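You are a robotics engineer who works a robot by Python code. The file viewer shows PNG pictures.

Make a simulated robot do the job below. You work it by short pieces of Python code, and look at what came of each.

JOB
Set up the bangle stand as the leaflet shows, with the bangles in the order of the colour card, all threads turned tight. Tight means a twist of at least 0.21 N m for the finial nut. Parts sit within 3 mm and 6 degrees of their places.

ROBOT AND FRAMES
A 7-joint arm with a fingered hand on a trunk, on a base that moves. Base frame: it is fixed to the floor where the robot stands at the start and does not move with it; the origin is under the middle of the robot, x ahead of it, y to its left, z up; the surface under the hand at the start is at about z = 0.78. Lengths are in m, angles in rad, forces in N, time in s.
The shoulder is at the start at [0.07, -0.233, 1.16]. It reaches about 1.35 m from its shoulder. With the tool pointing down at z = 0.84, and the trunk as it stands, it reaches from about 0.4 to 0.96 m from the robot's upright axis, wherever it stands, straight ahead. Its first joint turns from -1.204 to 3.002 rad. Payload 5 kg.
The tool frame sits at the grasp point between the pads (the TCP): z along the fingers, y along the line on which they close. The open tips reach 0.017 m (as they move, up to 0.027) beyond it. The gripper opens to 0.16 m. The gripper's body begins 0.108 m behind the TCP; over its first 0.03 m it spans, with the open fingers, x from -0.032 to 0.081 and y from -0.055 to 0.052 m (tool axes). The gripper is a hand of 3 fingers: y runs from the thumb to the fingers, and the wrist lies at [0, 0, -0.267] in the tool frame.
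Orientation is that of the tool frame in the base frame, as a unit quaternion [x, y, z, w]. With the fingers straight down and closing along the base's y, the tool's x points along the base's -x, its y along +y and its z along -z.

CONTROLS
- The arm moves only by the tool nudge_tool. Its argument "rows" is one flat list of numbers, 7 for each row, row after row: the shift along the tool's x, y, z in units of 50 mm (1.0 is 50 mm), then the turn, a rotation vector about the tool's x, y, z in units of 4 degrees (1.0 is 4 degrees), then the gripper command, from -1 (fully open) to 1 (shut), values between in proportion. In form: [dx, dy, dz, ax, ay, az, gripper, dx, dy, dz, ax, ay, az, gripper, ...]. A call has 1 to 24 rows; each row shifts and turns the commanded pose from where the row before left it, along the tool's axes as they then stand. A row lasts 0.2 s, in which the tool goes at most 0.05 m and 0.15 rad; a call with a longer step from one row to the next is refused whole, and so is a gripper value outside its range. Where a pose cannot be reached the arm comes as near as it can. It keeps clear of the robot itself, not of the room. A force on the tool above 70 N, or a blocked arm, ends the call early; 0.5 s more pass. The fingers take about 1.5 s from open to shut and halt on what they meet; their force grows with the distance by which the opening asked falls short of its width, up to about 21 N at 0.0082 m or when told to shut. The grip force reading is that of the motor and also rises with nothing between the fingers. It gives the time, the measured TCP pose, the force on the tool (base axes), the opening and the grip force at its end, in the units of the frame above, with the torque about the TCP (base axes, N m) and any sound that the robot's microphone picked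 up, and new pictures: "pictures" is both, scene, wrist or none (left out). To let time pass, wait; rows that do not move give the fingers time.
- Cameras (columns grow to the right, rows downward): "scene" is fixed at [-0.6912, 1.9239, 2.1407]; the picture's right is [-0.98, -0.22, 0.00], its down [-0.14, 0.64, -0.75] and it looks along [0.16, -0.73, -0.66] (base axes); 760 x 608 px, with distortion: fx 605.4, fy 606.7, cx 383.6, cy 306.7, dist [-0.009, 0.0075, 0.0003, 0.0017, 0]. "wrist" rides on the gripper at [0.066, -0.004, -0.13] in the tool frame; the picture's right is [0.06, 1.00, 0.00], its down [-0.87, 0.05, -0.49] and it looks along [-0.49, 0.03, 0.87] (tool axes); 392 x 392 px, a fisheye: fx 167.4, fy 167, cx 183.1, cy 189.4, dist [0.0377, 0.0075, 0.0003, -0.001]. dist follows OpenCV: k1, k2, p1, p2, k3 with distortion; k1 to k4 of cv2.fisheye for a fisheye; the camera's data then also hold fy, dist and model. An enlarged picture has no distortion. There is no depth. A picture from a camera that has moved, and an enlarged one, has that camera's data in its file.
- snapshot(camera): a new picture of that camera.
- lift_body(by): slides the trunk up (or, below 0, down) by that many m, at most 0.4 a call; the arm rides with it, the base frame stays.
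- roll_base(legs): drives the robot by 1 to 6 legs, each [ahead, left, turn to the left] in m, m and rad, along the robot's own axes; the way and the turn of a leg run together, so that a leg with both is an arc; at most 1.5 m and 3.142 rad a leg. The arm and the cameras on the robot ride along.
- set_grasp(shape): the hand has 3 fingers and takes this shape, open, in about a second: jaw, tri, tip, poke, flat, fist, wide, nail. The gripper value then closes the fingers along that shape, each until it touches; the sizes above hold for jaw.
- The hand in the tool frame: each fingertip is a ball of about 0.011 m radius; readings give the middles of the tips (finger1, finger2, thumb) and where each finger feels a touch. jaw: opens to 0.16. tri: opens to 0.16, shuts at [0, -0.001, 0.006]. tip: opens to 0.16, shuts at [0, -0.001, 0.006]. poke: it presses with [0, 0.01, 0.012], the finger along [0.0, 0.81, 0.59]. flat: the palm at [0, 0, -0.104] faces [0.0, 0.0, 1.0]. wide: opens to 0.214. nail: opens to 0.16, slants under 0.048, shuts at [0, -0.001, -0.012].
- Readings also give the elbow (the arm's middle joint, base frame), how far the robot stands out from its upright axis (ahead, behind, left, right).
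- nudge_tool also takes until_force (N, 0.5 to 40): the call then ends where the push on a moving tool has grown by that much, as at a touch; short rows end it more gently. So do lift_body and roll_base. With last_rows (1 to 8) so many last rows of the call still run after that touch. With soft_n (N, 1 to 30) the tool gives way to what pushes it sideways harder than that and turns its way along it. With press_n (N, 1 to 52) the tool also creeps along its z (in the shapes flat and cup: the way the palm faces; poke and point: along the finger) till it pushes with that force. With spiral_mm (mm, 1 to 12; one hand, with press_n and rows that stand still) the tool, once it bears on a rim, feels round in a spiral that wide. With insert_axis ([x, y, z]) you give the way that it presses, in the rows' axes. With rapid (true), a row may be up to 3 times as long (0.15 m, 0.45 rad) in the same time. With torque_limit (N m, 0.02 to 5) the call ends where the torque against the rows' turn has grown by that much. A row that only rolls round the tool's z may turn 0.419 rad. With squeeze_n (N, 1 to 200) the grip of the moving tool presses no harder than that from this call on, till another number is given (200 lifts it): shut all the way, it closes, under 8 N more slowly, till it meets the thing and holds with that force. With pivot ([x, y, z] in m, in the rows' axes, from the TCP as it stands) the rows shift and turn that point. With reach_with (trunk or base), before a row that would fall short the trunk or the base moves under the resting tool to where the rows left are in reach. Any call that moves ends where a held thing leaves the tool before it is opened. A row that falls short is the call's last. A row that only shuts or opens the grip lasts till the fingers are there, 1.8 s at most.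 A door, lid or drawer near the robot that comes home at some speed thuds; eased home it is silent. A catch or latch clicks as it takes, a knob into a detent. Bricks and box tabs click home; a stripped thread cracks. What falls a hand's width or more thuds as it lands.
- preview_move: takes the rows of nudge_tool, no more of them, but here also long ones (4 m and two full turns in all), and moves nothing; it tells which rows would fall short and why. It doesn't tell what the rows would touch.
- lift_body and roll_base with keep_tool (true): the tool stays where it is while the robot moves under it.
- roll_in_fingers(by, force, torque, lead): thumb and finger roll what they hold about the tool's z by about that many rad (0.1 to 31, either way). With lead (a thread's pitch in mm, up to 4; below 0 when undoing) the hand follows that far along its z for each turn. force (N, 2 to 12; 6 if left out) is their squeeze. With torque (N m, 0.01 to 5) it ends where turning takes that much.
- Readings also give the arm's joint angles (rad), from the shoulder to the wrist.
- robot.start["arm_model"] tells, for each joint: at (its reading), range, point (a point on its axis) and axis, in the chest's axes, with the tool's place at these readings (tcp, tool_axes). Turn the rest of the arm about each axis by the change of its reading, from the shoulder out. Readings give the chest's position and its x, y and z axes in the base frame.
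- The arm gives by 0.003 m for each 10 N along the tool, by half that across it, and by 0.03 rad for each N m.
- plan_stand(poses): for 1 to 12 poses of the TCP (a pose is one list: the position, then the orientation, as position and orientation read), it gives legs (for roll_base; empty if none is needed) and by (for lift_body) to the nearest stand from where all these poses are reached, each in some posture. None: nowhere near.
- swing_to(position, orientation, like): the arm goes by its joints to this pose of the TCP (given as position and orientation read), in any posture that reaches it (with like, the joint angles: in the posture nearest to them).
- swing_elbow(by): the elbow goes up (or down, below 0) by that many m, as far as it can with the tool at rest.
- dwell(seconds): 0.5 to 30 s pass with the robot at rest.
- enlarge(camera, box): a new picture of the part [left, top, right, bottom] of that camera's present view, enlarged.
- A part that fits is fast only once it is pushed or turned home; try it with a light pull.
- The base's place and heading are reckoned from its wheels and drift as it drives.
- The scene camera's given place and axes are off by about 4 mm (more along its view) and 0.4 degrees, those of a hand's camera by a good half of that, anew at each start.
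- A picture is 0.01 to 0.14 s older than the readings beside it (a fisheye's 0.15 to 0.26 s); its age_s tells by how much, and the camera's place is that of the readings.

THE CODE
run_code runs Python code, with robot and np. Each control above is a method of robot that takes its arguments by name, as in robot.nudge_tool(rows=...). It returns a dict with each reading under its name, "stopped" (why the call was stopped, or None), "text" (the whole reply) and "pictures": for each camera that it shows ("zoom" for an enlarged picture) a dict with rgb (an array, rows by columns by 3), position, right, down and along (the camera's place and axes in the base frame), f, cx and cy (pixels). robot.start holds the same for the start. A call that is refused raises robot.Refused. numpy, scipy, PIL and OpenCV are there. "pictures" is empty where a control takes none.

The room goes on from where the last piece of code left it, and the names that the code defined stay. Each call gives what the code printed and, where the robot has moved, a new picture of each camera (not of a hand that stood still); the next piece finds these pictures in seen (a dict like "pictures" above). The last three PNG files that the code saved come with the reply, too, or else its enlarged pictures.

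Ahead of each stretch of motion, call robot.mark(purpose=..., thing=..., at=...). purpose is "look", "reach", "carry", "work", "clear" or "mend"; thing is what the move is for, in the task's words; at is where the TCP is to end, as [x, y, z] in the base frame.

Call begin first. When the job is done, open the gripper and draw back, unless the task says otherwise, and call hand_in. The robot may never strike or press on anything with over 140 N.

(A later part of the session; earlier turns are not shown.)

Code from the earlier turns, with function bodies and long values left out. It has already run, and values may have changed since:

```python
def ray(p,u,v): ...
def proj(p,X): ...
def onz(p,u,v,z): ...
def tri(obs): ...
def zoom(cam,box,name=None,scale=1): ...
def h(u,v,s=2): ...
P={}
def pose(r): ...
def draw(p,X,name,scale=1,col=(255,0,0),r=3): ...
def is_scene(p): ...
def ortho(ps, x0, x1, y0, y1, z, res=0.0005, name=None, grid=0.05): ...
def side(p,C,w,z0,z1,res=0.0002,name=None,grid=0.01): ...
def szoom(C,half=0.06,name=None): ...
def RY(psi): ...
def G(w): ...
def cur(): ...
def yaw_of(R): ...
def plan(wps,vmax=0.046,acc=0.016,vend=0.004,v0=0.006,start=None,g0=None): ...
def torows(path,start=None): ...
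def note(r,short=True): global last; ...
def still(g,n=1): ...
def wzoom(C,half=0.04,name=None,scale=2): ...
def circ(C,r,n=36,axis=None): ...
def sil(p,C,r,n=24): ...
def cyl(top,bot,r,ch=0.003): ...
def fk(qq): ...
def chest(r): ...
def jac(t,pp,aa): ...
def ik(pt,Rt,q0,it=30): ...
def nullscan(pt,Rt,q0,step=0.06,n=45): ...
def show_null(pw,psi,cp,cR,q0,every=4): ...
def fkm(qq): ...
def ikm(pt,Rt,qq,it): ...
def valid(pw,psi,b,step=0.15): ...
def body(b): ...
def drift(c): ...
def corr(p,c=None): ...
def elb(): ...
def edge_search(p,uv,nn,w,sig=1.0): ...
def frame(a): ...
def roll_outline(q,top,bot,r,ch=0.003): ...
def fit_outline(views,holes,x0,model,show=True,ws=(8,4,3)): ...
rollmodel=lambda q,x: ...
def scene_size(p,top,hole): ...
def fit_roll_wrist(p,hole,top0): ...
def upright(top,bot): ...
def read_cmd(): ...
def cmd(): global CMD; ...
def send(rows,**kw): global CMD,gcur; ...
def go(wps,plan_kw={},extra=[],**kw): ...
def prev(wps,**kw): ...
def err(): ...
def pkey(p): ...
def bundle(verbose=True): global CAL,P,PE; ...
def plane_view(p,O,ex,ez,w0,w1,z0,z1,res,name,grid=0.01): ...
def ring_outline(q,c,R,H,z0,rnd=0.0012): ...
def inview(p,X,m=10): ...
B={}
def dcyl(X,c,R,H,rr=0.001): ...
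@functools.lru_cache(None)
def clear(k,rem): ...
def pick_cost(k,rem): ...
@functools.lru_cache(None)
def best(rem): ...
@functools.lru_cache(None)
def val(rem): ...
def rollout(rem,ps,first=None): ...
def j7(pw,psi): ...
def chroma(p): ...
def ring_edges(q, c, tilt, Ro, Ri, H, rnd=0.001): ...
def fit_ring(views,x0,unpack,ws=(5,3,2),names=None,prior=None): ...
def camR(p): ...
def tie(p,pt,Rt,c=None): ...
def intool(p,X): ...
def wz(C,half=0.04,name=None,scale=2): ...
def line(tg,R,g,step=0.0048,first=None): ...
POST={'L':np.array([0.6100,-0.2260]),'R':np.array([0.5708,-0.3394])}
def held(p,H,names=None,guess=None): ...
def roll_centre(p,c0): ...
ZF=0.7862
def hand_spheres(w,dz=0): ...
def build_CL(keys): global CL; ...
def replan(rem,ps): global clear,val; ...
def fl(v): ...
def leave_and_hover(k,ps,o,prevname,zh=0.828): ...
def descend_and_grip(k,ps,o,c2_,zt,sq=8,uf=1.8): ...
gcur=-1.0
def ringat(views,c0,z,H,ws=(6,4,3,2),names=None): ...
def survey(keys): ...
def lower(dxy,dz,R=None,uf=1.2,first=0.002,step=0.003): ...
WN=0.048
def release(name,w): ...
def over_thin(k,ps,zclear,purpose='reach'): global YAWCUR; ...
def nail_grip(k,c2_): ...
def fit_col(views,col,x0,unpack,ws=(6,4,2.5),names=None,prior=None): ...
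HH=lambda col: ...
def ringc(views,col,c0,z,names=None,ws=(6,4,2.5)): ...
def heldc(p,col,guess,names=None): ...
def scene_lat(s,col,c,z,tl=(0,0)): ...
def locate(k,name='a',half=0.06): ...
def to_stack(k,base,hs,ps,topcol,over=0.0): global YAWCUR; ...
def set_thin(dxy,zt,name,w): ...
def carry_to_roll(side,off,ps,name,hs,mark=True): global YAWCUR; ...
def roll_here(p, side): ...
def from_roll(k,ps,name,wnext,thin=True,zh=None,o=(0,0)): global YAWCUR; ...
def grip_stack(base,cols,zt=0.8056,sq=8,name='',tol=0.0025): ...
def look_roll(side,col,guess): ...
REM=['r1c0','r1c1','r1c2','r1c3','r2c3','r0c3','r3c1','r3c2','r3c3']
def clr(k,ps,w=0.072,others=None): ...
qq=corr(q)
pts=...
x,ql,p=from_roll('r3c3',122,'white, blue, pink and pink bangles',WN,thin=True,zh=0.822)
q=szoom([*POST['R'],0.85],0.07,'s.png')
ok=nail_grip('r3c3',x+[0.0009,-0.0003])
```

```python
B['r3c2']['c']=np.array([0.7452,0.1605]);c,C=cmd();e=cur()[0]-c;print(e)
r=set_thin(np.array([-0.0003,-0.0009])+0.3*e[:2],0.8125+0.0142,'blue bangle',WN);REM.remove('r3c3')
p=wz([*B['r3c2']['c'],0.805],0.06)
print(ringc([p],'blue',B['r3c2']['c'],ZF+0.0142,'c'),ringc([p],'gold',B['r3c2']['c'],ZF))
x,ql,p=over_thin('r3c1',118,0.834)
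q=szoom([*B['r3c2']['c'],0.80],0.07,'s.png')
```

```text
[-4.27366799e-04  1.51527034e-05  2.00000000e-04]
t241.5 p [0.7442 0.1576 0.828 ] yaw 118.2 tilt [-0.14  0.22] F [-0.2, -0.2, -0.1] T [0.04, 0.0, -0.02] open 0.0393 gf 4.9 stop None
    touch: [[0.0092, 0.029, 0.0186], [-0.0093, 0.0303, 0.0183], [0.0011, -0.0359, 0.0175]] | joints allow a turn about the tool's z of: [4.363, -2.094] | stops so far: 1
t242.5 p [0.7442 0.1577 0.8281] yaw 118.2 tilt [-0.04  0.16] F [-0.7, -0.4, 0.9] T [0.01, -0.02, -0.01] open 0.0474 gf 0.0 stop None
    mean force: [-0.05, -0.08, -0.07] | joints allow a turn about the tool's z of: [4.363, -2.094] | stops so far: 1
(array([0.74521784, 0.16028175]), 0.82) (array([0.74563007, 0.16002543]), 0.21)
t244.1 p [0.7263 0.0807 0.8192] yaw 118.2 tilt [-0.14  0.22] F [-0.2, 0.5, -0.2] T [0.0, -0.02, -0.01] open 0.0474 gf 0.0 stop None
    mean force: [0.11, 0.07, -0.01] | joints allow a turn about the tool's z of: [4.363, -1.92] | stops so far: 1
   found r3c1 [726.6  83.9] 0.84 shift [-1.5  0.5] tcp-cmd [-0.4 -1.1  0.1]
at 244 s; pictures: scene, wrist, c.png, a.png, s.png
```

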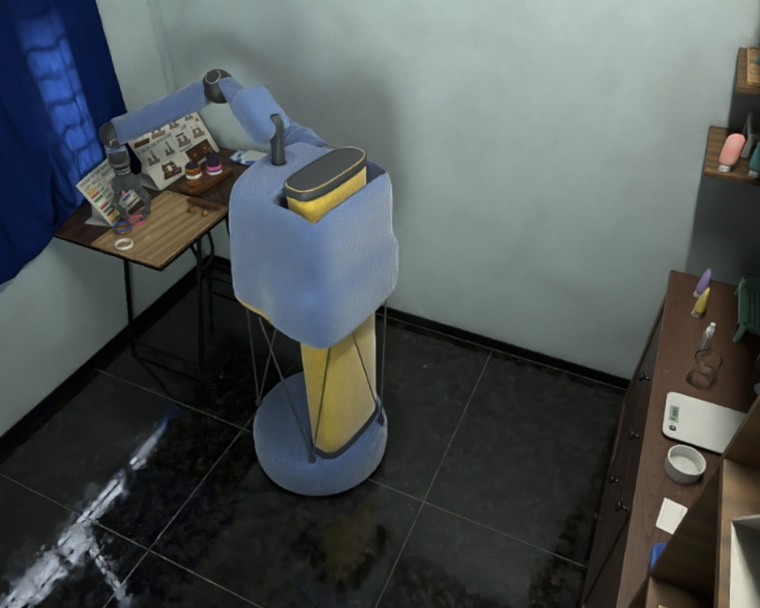

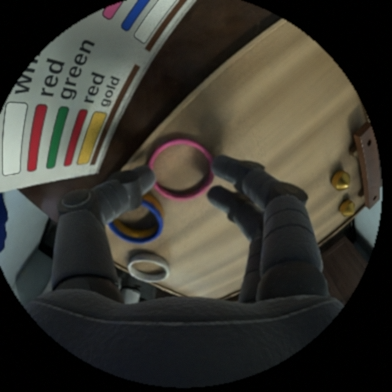

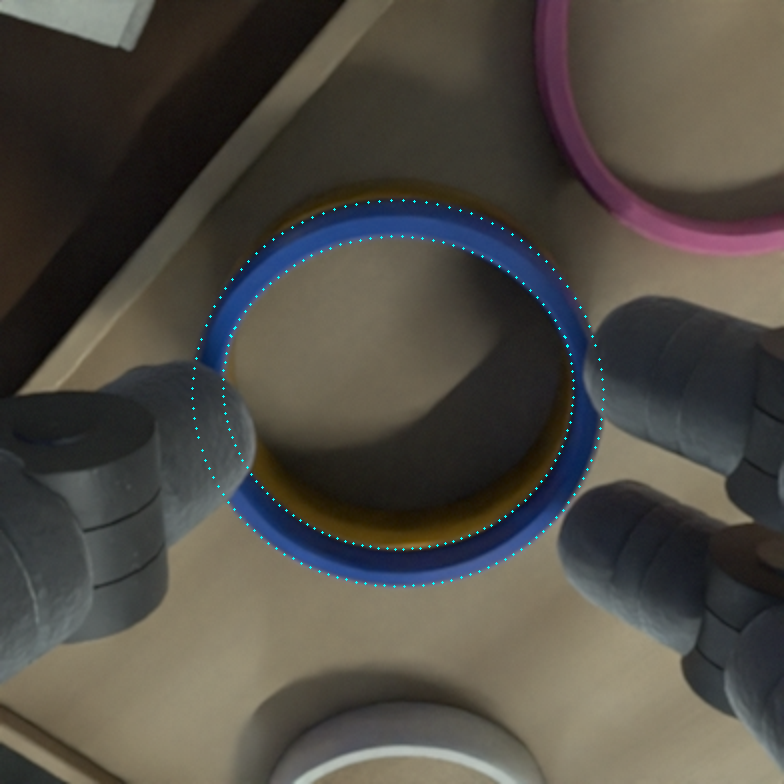

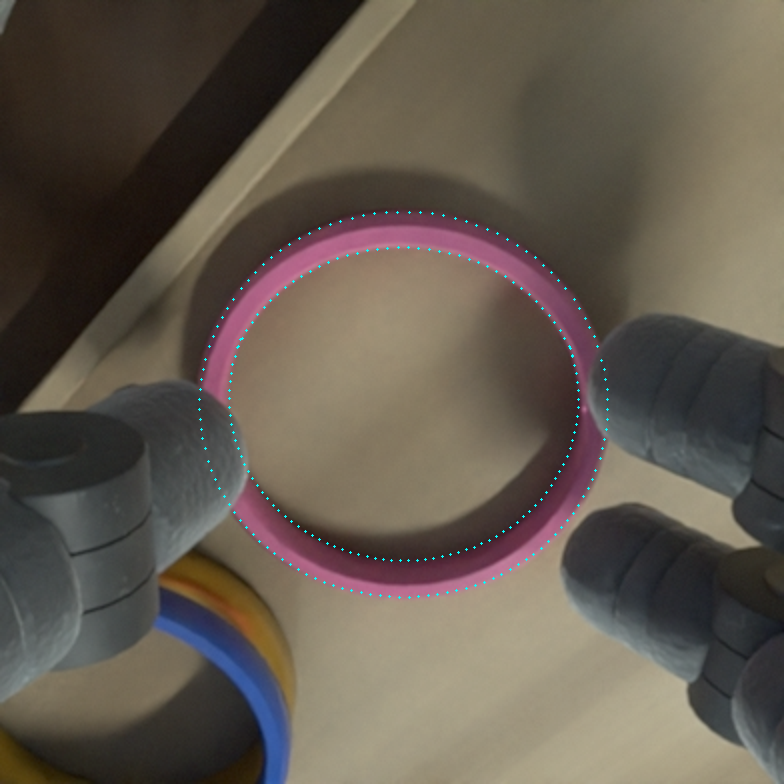

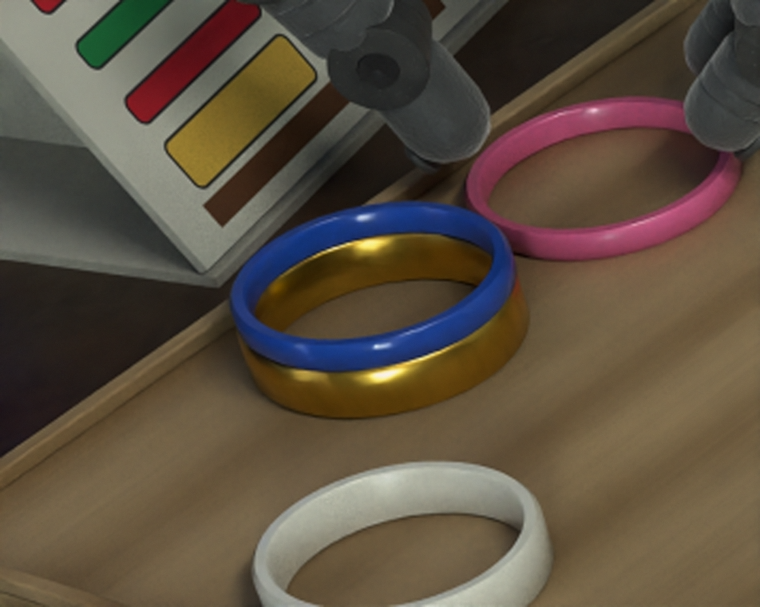

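```python
B['r3c2']['c']=np.array([0.7453,0.1603])
ok=nail_grip('r3c1',x+[0.0002,0.0004])
print(ok)
if ok:
    res=to_stack('r3c1','r3c2',0.0222,133,'blue');print(cur()[0]-cmd()[0])
```

```text
t245.7 p [0.7259 0.0839 0.8105] yaw 118.2 tilt [0.02 0.26] F [-0.6, -0.4, 0.7] T [0.0, -0.03, 0.0] open 0.0474 gf 0.0 stop stopped in row 5: the force on the tool changed by as much as was asked; the commanded pose now lies on the row's line, as far along as the tool got
    touch: [-, -, [-0.0006, -0.0361, 0.0177]] | joints allow a turn about the tool's z of: [4.363, -1.92] | stops so far: 1 | stopped in row 5: the force on the tool changed by as much as was asked; the commanded pose now lies on the row's line, as far along as the tool got
t246.6 p [0.7258 0.0839 0.8107] yaw 118.2 tilt [-0.14  0.22] F [0.7, 0.0, 1.4] T [0.01, 0.02, 0.0] open 0.0408 gf 4.4 stop None
    mean force: [-0.08, -0.14, 0.75] | touch: [[0.0098, 0.0296, 0.0177], [-0.0095, 0.0299, 0.0186], [0.006, -0.0348, 0.0181]] | joints allow a turn about the tool's z of: [4.363, -1.92] | stops so far: 1
True
t248.6 p [0.7434 0.1593 0.8392] yaw 132.9 tilt [0. 0.] F [-0.2, 0.4, -0.6] T [-0.04, -0.01, 0.02] open 0.0407 gf 5.3 stop None
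    mean force: [0.04, 0.01, -0.37] | touch: [[0.009, 0.0302, 0.0177], [-0.0083, 0.0303, 0.0189], [0.0059, -0.0341, 0.018]] | joints allow a turn about the tool's z of: [4.538, -1.745] | stops so far: 1
   held pink in tool [ 0.7 -2.  25.2] world [0.7451 0.1598 0.8148] tilt [ 1.5 -0.4] q 0.5
   top [0.7453 0.1604] 0.5 base [0.7458 0.1604] 0.25 offsets [0.1 0.6] [0.7 0.6]
[-0.00041261  0.00107067 -0.0007    ]
at 249 s; pictures: scene, wrist, a.png, c.png
```

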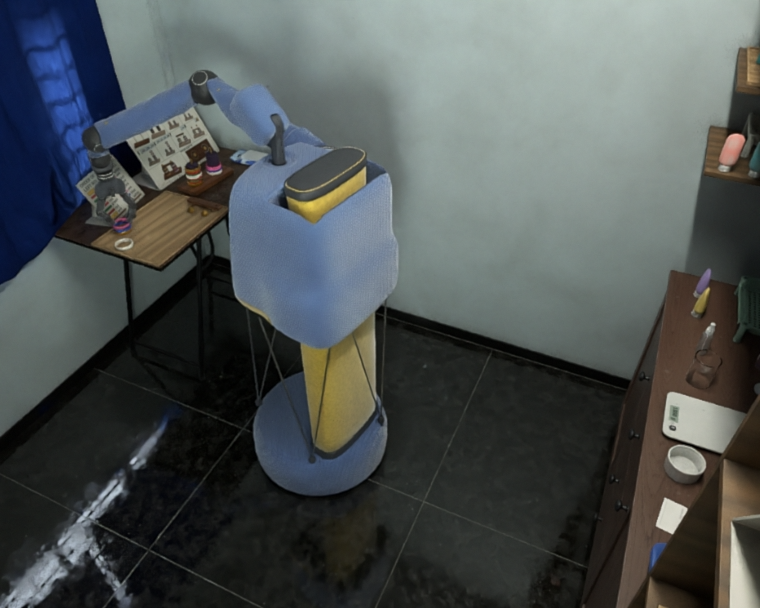

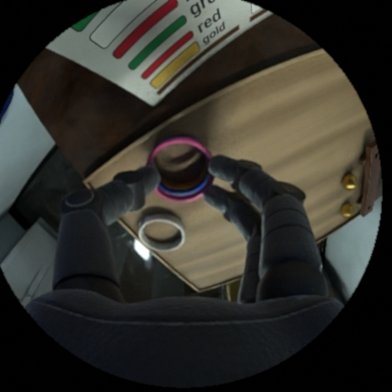

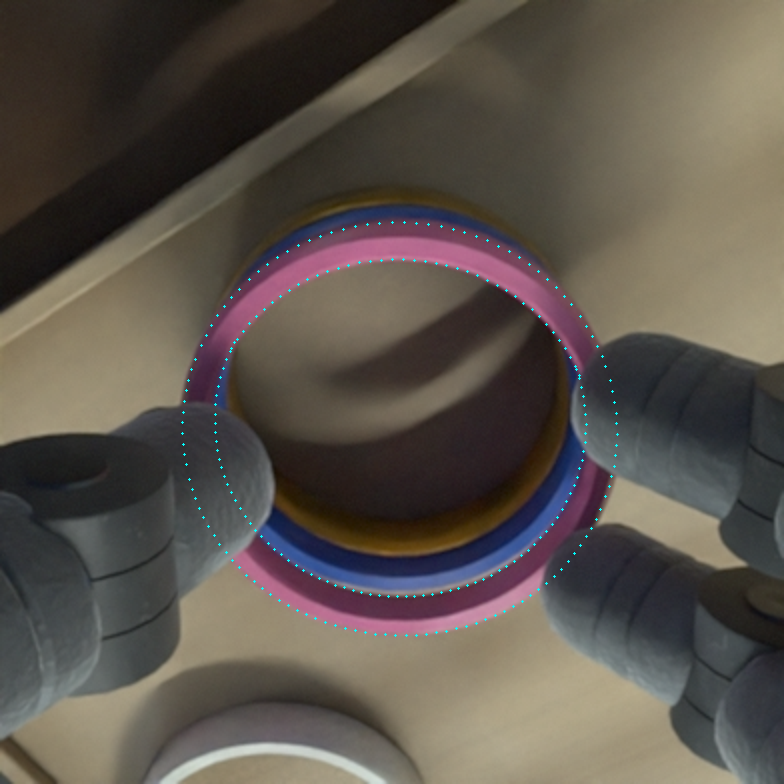

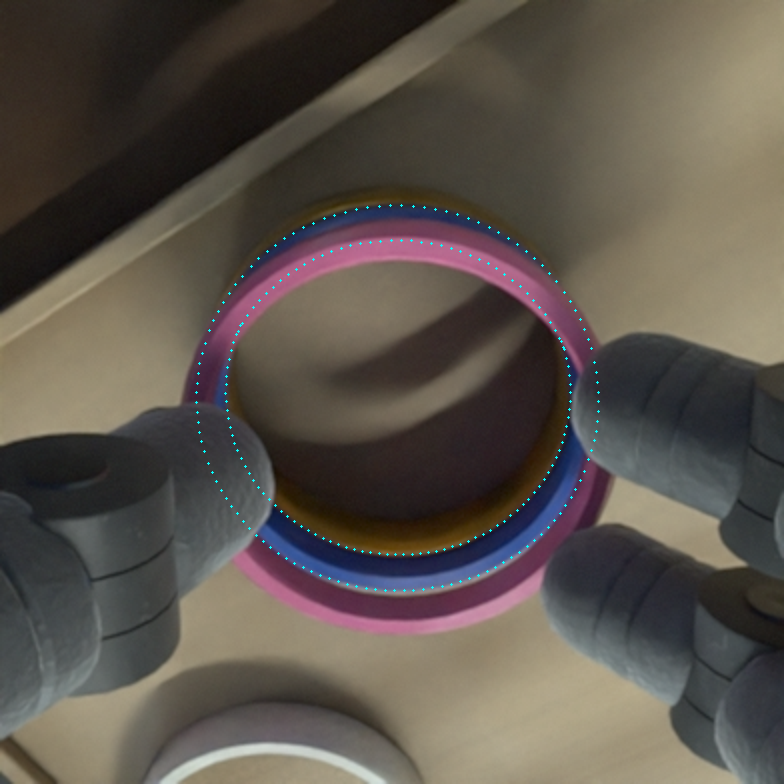

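```python
r=set_thin(np.array([0.0002,0.0008]),0.8128+0.0222,'pink bangle',0.072);REM.remove('r3c1')
def grip_low(base,cols,name,sq=9,tol=0.0025):
    p=wz([*B[base]['c'],0.805],0.06);z=ZF;cs=[]
    for i,col in enumerate(cols):
        y,ql=ringc([p],col,B[base]['c'],z,'a' if i==len(cols)-1 else None,ws=(10,6,4,2.5) if i==len(cols)-1 else (6,4,2.5));z+=HH(col)-0.0001;cs.append((y,ql));print('   ',col,y.round(4),ql)
    if np.linalg.norm(cs[-1][0]-cs[0][0])>tol: print('STACK SKEW');return None
    ctr=np.average([c for c,q in cs],axis=0,weights=[q**2 for c,q in cs]);B[base]['c']=ctr
    c,C=cmd();e=p['tcp'][0]-c;tg=np.array([*ctr,0.804])+C.apply([0,-0.0005,0])-0.5*np.array([e[0],e[1],0])
    robot.mark(purpose='reach',thing=name,at=fl(tg))
    zs=list(np.linspace(c[2]-0.004,0.8075,int(np.ceil((c[2]-0.004-0.8075)/0.0048))+1))+[0.805,0.8033,0.802,0.8008]
    r=send(torows([(np.array([tg[0],tg[1],z]),C,gcur) for z in zs],cmd()),until_force=1.6)
    if r['position'][2]>0.8066: print('STOPPED HIGH');return None
    return send(still(1.0),squeeze_n=sq)
r=grip_low('r3c2',['gold','blue','pink'],'gold, blue and pink bangles')
p=wz([*B['r3c2']['c'],0.81],0.06)
heldc(p,'pink',[0,0.0017,0.018-0.0222],'c');heldc(p,'blue',[0,0.0017,0.018-0.0142]);print(p['tcp'][0],cmd()[0])
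q=szoom([*B['r3c2']['c'],0.80],0.07,'s.png')
```

```text
t249.3 p [0.7443 0.1592 0.8367] yaw 132.9 tilt [0. 0.] F [-0.3, -0.3, -0.2] T [-0.01, 0.02, -0.02] open 0.0407 gf 5.2 stop None
    touch: [[0.0092, 0.0297, 0.0185], [-0.0089, 0.0301, 0.019], [0.0058, -0.0357, 0.0189]] | joints allow a turn about the tool's z of: [4.538, -1.745] | stops so far: 1
t250.4 p [0.7442 0.1591 0.8369] yaw 132.9 tilt [0. 0.] F [-0.3, -0.1, 0.8] T [-0.01, -0.04, 0.01] open 0.0712 gf 0.0 stop None
    mean force: [-0.2, 0.05, -0.02] | joints allow a turn about the tool's z of: [4.538, -1.745] | stops so far: 1
    gold [0.7459 0.16  ] 0.28
    blue [0.7449 0.1604] 0.31
    pink [0.7468 0.1599] 0.58
t252.7 p [0.7474 0.1584 0.804 ] yaw 132.9 tilt [-0.05 -0.1 ] F [1.3, 0.7, 0.2] T [-0.01, -0.01, -0.03] open 0.072 gf 0.0 stop stopped in row 9: the force on the tool changed by as much as was asked; the commanded pose now lies on the row's line, as far along as the tool got
    touch: [-, [-0.0146, 0.047, 0.019], -] | joints allow a turn about the tool's z of: [4.538, -1.745] | stops so far: 1 | stopped in row 9: the force on the tool changed by as much as was asked; the commanded pose now lies on the row's line, as far along as the tool got
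t254.0 p [0.7468 0.1591 0.8048] yaw 132.9 tilt [-0.05 -0.1 ] F [-0.8, -0.1, 0.4] T [-0.05, 0.06, -0.01] open 0.0596 gf 8.9 stop None
    mean force: [-0.36, -0.21, 1.33] | touch: [[0.0133, 0.0328, 0.0076], [-0.0142, 0.0342, 0.0062], [-0.0016, -0.0309, 0.003]] | joints allow a turn about the tool's z of: [4.538, -1.745] | stops so far: 1
   held pink in tool [-0.5  0.9 -3.8] world [0.7449 0.1596 0.8091] tilt [0.6 0.3] q 0.54
   held blue in tool [-1.4  2.3  3.7] world [0.7433 0.1593 0.8016] tilt [ 0.  -1.1] q 0.4
[0.74596899 0.15985001 0.80526458] [0.74683096 0.16070556 0.80561173]
at 254 s; pictures: scene, wrist, a.png, c.png, s.png
```

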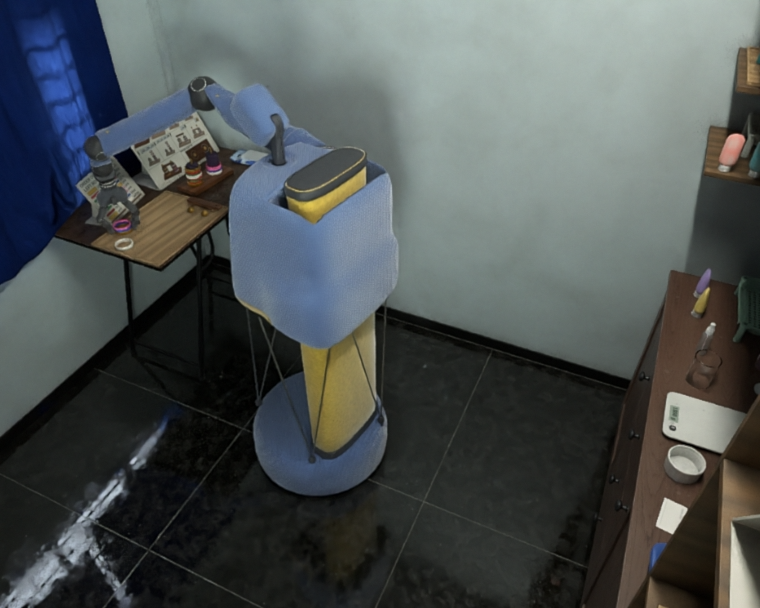

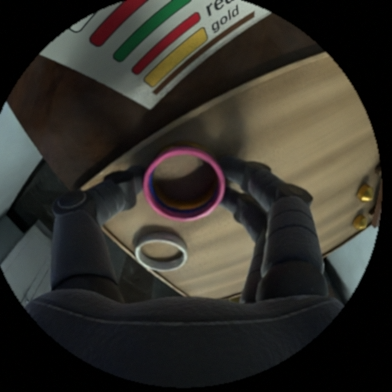

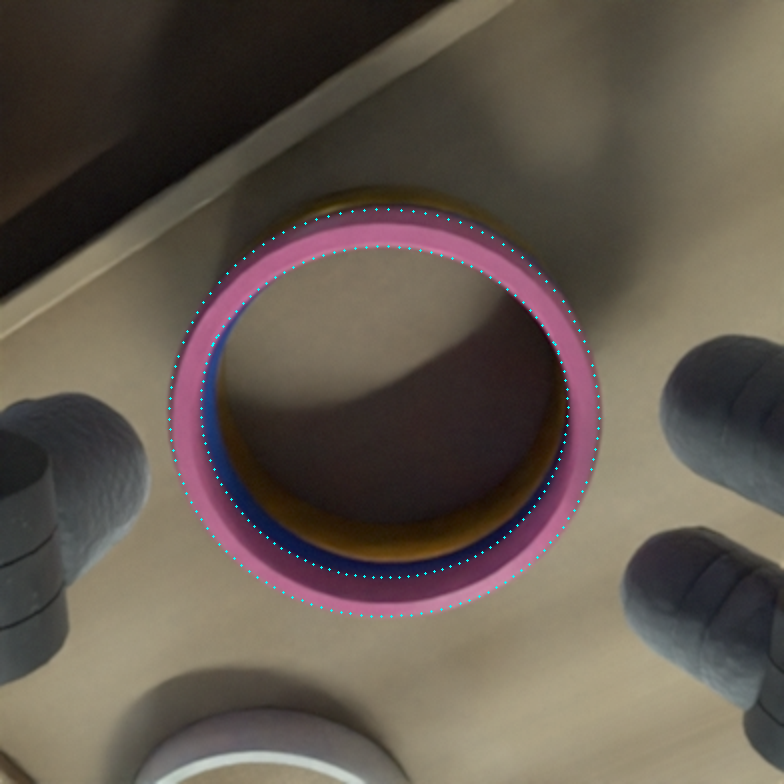

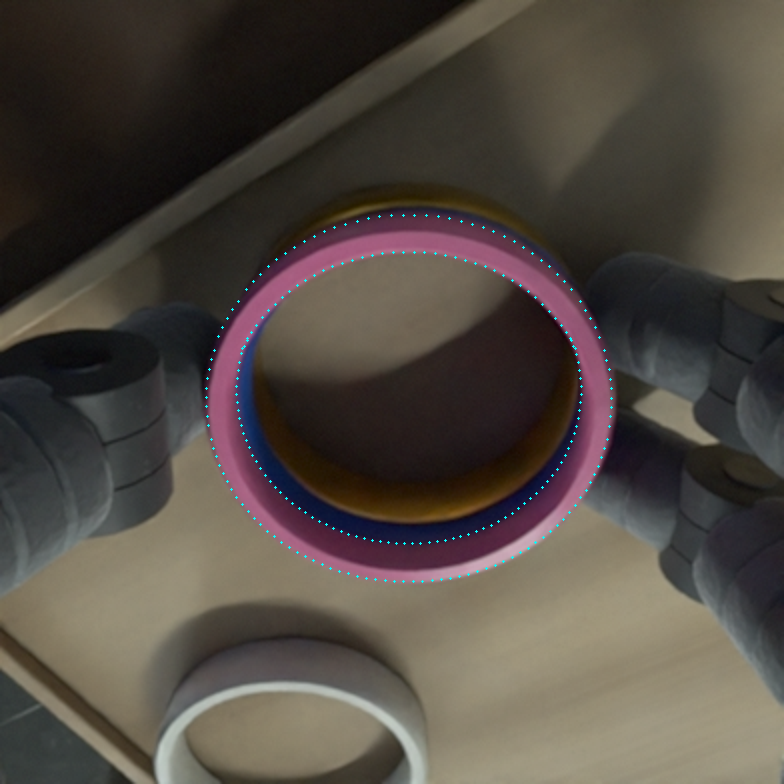

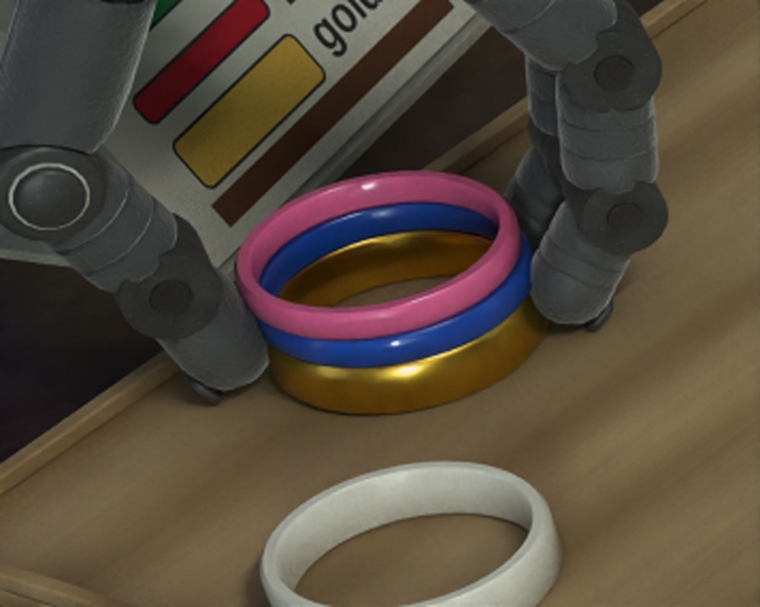

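```python
off=np.array([-0.0008,0.0016,0.0181])
r=carry_to_roll('R',off,118,'gold, blue and pink bangles onto the right roll',0.0382);REM.remove('r3c2')
d1,d2,p=look_roll('R','pink',off-[0,0,0.0222])
heldc(p,'gold',off);heldc(p,'blue',off-[0,0,0.0142]);print(p['tcp'][0]-cmd()[0])
q=szoom([*POST['R'],0.89],0.07,'s.png')
```

```text
t258.8 p [ 0.5713 -0.3422  0.9197] yaw 117.9 tilt [-0.04  0.16] F [-0.1, -0.4, -0.4] T [-0.02, 0.01, -0.02] open 0.0584 gf 9.0 stop None
    mean force: [0.11, -0.09, -0.7] | touch: [[0.0125, 0.0322, 0.0058], [-0.0138, 0.0329, 0.0054], [-0.0026, -0.0321, 0.0048]] | joints allow a turn about the tool's z of: [4.887, -1.047] | stops so far: 1
   elbow [0.1485, -0.2565, 1.3634] wall 0.234 j [2.068, 0.614, -2.323, 1.241, -1.274, 0.515, -1.904] trunk [-0.551, 0.389]
   held pink in tool [-1.5  1.6 -6.5] world [ 0.5692 -0.3418  0.9275] tilt [2.7 2.4] q 0.61
   roll [ 0.5705 -0.3423] tip [ 0.5703 -0.3419] minus ring [ 1.2 -0.5] [ 1.  -0.1]
   held gold in tool [-0.6  1.6 17.2] world [ 0.5696 -0.3426  0.9038] tilt [ 0.8 -1. ] q 0.58
   held blue in tool [-9.5  2.6 15.6] world [ 0.5645 -0.3353  0.9055] tilt [4.3 2. ] q 0.33
[-0.00086546 -0.00157461 -0.00037575]
at 259 s; pictures: scene, wrist, a.png, c.png, s.png
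```

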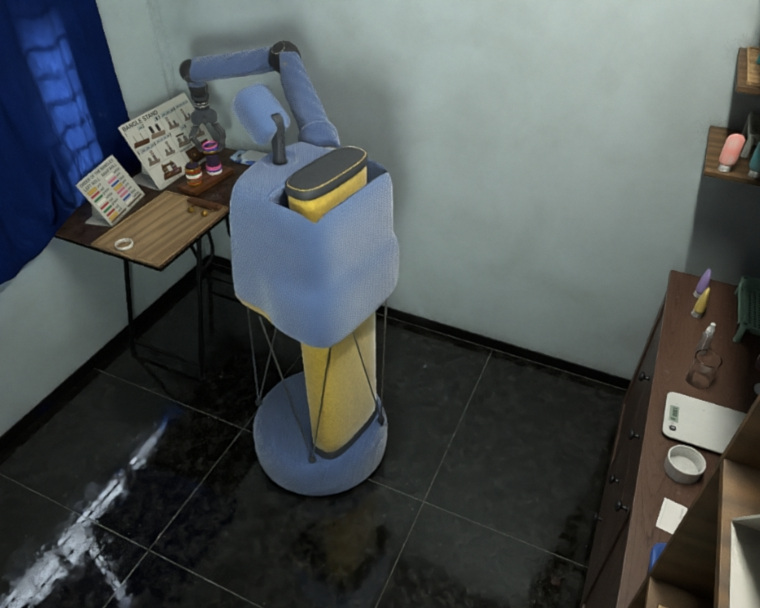

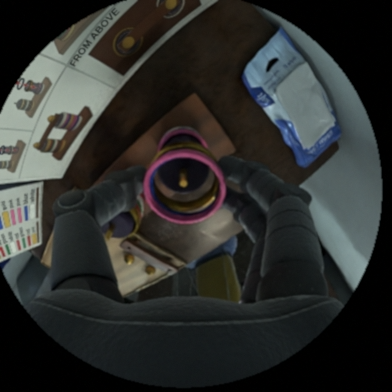

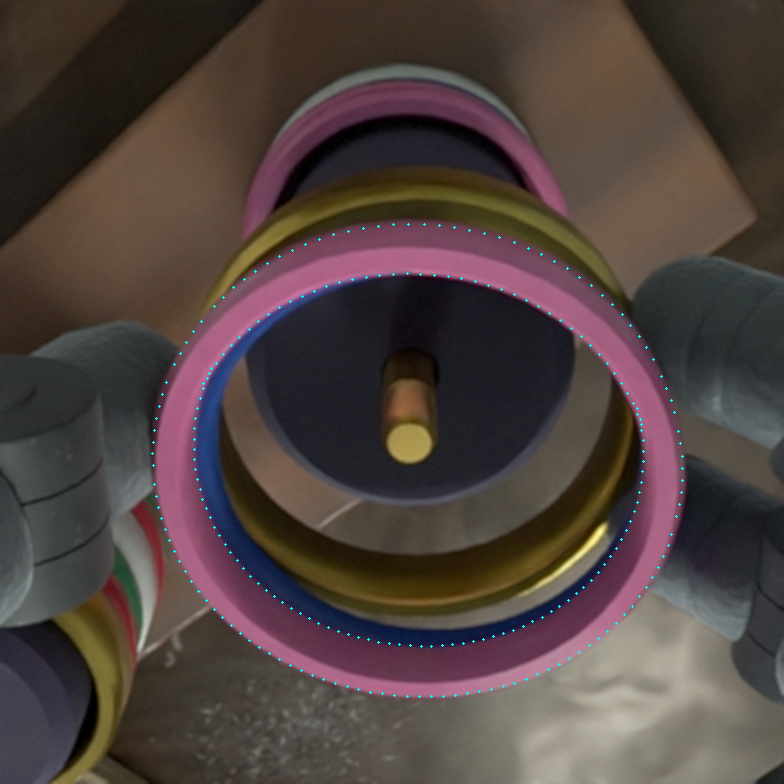

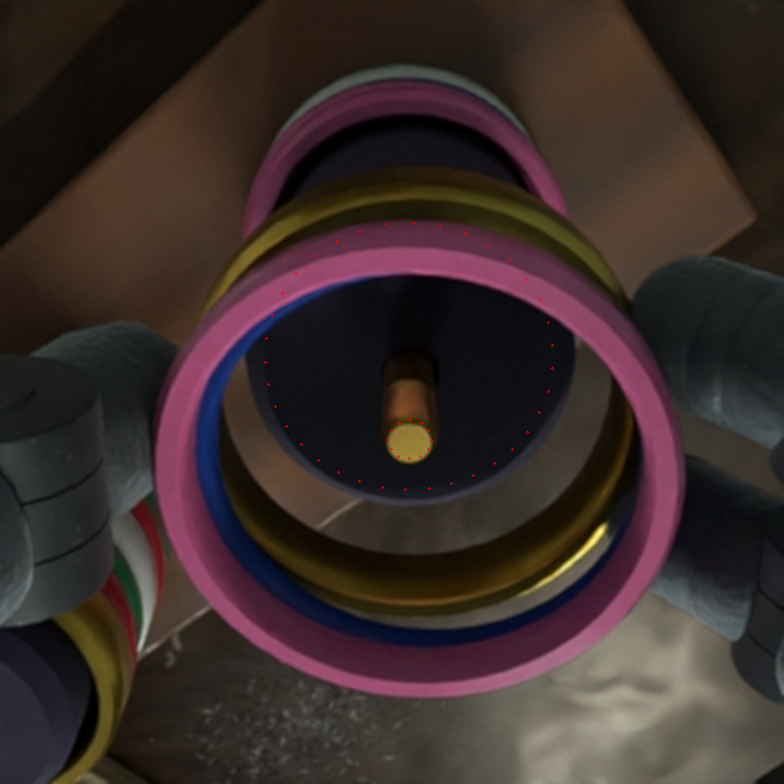

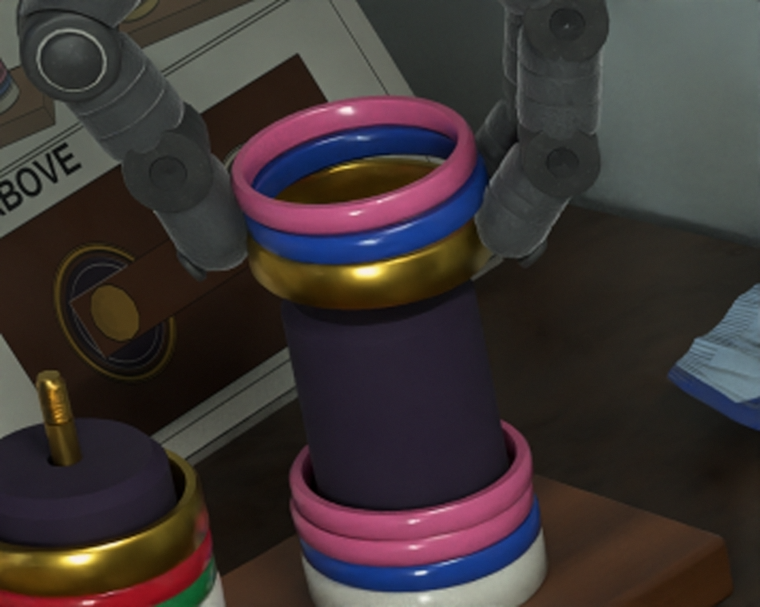

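```python
r=lower([0.0009,-0.0004],cmd()[0][2]-0.856,uf=1.8,first=0.003,step=0.0048)
q=szoom([*POST['R'],0.86],0.07,'s.png')
```

```text
t262.5 p [ 0.5748 -0.3423  0.8578] yaw 117.9 tilt [-0.1   0.06] F [0.0, -0.6, 0.7] T [-0.01, 0.06, -0.01] open 0.0584 gf 8.9 stop stopped in row 15: the force on the tool changed by as much as was asked; the commanded pose now lies on the row's line, as far along as the tool got
    touch: [[0.0127, 0.0325, 0.0056], [-0.0138, 0.0323, 0.0062], [-0.0025, -0.0312, 0.0049]] | joints allow a turn about the tool's z of: [4.887, -1.222] | stops so far: 1 | stopped in row 15: the force on the tool changed by as much as was asked; the commanded pose now lies on the row's line, as far along as the tool got
at 262 s; pictures: scene, wrist, s.png
```

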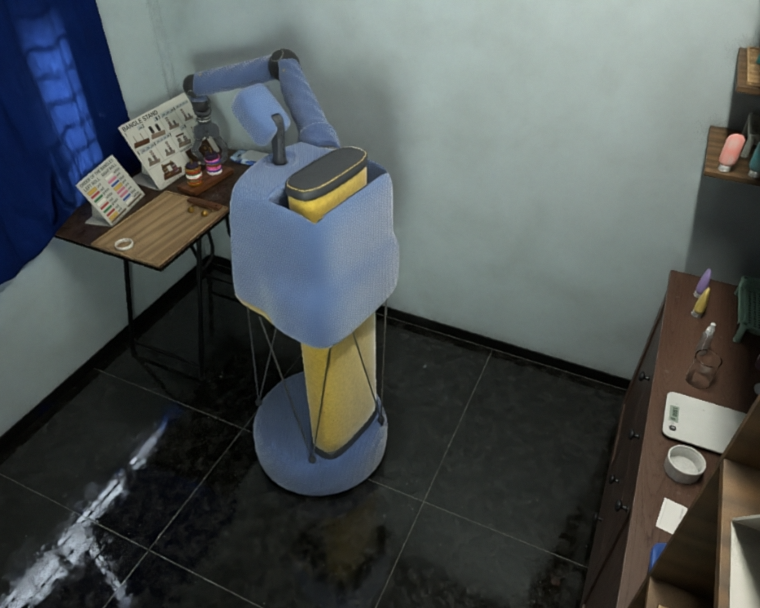

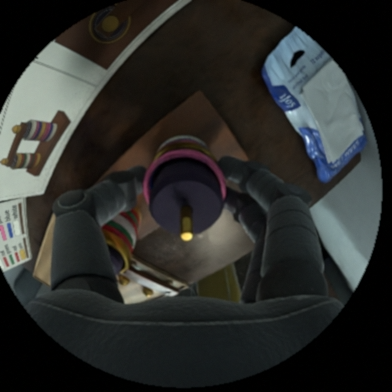

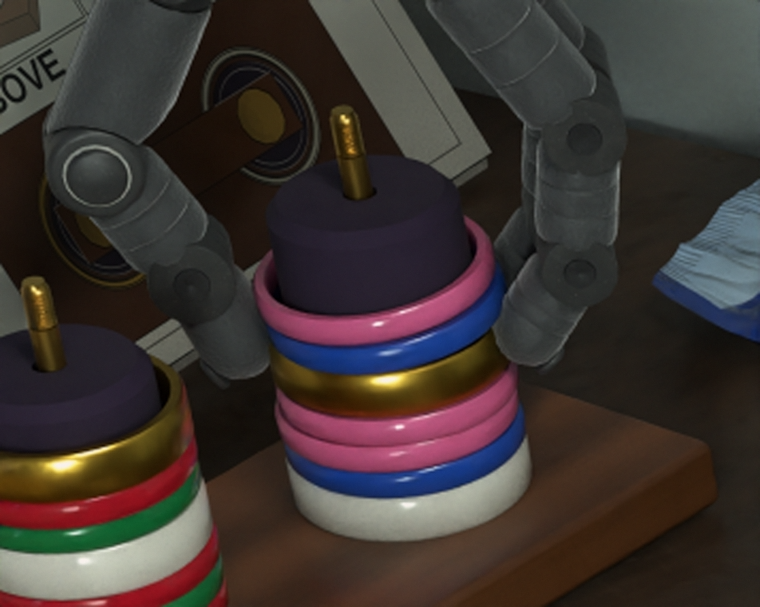

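```python
x,ql,p=from_roll('r2c3',110,'gold, blue and pink bangles',0.072,thin=False,o=(0,-0.0005))
q=szoom([*POST['R'],0.86],0.07,'s.png')
```

```text
t263.6 p [ 0.5749 -0.342   0.8577] yaw 117.9 tilt [-0.1   0.06] F [-0.6, -0.3, 0.1] T [0.02, 0.01, 0.0] open 0.0714 gf 0.0 stop None
    mean force: [0.07, -0.42, 0.23] | joints allow a turn about the tool's z of: [4.887, -1.222] | stops so far: 1
t267.9 p [0.686  0.2554 0.8292] yaw 110.2 tilt [0.04 0.25] F [0.3, -0.1, 0.6] T [0.0, 0.01, 0.02] open 0.0717 gf 0.0 stop None
    mean force: [-0.03, -0.16, -0.6] | joints allow a turn about the tool's z of: [4.014, -2.443] | stops so far: 1
   elbow [0.3717, -0.0158, 1.3131] wall 0.516 j [1.869, 0.049, -1.969, 1.45, -1.222, 0.34, -0.922] trunk [-0.55, 0.39]
   found r2c3 [685.9 255. ] 0.9 shift [-0.2 -0.3] tcp-cmd [-0.2  0.2  1. ]
at 268 s; pictures: scene, wrist, a.png, s.png
```

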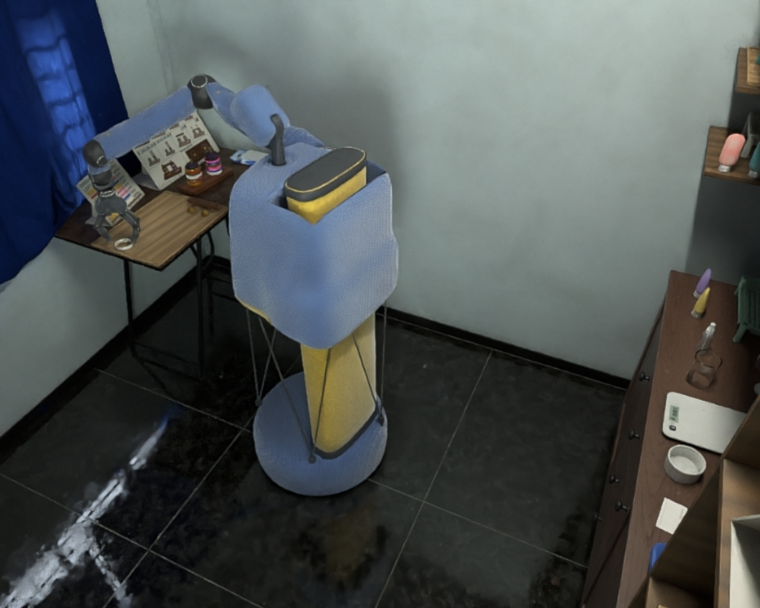

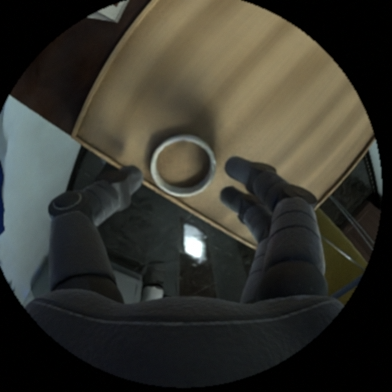

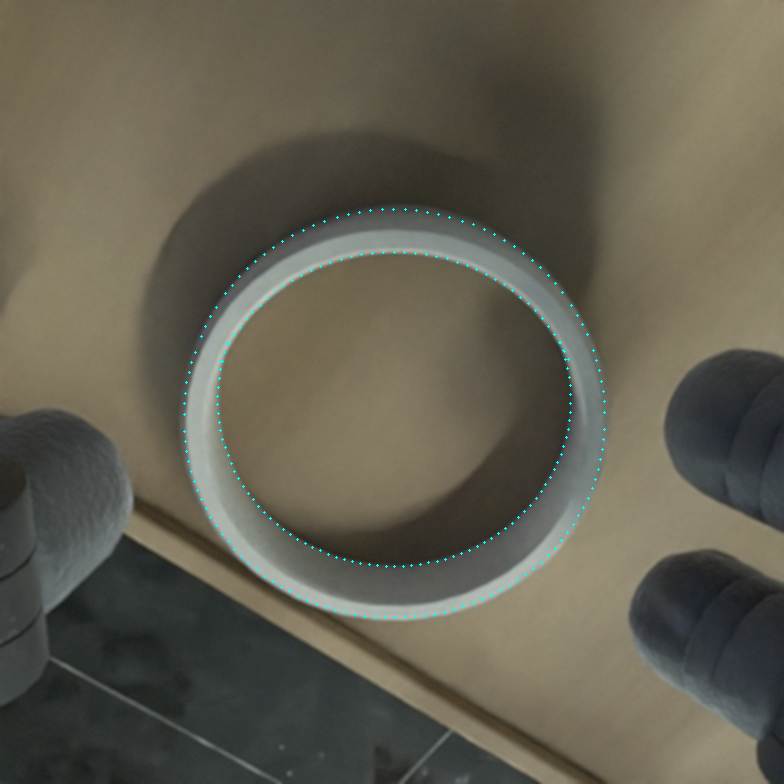

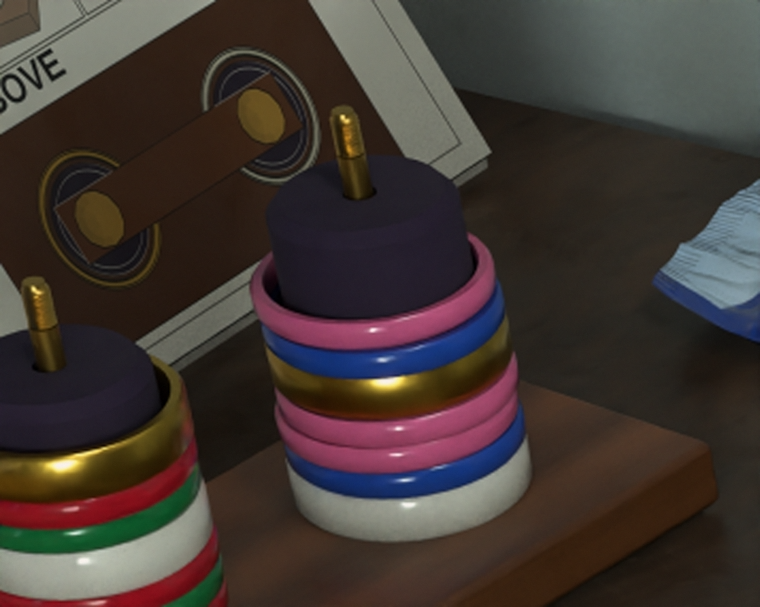

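```python
r=descend_and_grip('r2c3',110,(0,-0.0005),x,0.8042,sq=8,uf=1.6)
p=wz([*B['r2c3']['c'],0.795],0.06);ctr,tl,ql=heldc(p,'white',[0,0.0017,0.0185])
off=intool(p,ctr);print(off)
if r is not None and off[2]<0.0197:
    r=carry_to_roll('R',np.array([0,0.0017,0.0185]),110,'white bangle onto the right roll',0.0684)
    d1,d2,p=look_roll('R','white',np.array([0,0.0017,0.0185]));print(p['tcp'][0]-cmd()[0])
    q=szoom([*POST['R'],0.89],0.07,'s.png')
```

```text
t269.9 p [0.6857 0.2548 0.8054] yaw 110.4 tilt [-0.28  0.2 ] F [0.4, -0.2, 1.8] T [-0.03, 0.08, 0.03] open 0.0717 gf 0.1 stop stopped in row 6: the force on the tool changed by as much as was asked; the commanded pose now lies on the row's line, as far along as the tool got
    touch: [[0.0174, 0.0472, 0.0187], [-0.008, 0.0473, 0.019], -] | joints allow a turn about the tool's z of: [4.014, -2.443] | stops so far: 1 | stopped in row 6: the force on the tool changed by as much as was asked; the commanded pose now lies on the row's line, as far along as the tool got
t271.4 p [0.6856 0.2549 0.8055] yaw 110.4 tilt [-0.28  0.2 ] F [-2.0, 0.7, 2.4] T [-0.03, 0.1, -0.01] open 0.0603 gf 8.2 stop None
    mean force: [-0.83, -0.19, 2.01] | touch: [[0.0151, 0.0348, 0.0088], [-0.012, 0.0349, 0.0094], [0.0016, -0.0319, 0.0046]] | joints allow a turn about the tool's z of: [4.014, -2.443] | stops so far: 1
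   held white in tool [ 0.4  2.6 17.1] world [0.683  0.2539 0.7881] tilt [-0.8  0.4] q 0.83
[0.00036468 0.00255742 0.01712477]
t276.4 p [ 0.5735 -0.3421  0.9205] yaw 110.0 tilt [-0.38 -0.15] F [0.5, -0.3, -0.6] T [0.0, 0.0, -0.03] open 0.0599 gf 8.1 stop None
    mean force: [0.29, 0.41, -0.2] | touch: [[0.0131, 0.0329, 0.0059], [-0.0109, 0.0329, 0.0062], [0.0021, -0.0318, 0.0049]] | joints allow a turn about the tool's z of: [4.712, -1.222] | stops so far: 1
   elbow [0.1444, -0.2615, 1.3604] wall 0.229 j [2.051, 0.62, -2.292, 1.234, -1.299, 0.497, -1.773] trunk [-0.552, 0.388]
   held white in tool [ 0.6  2.2 17.1] world [ 0.5703 -0.3421  0.9041] tilt [-0.6  0.7] q 0.8
   roll [ 0.5705 -0.3416] tip [ 0.5705 -0.3412] minus ring [0.2 0.4] [0.2 0.8]
[ 0.00031927 -0.00044396 -0.00058256]
at 276 s; pictures: scene, wrist, a.png, c.png, s.png
```

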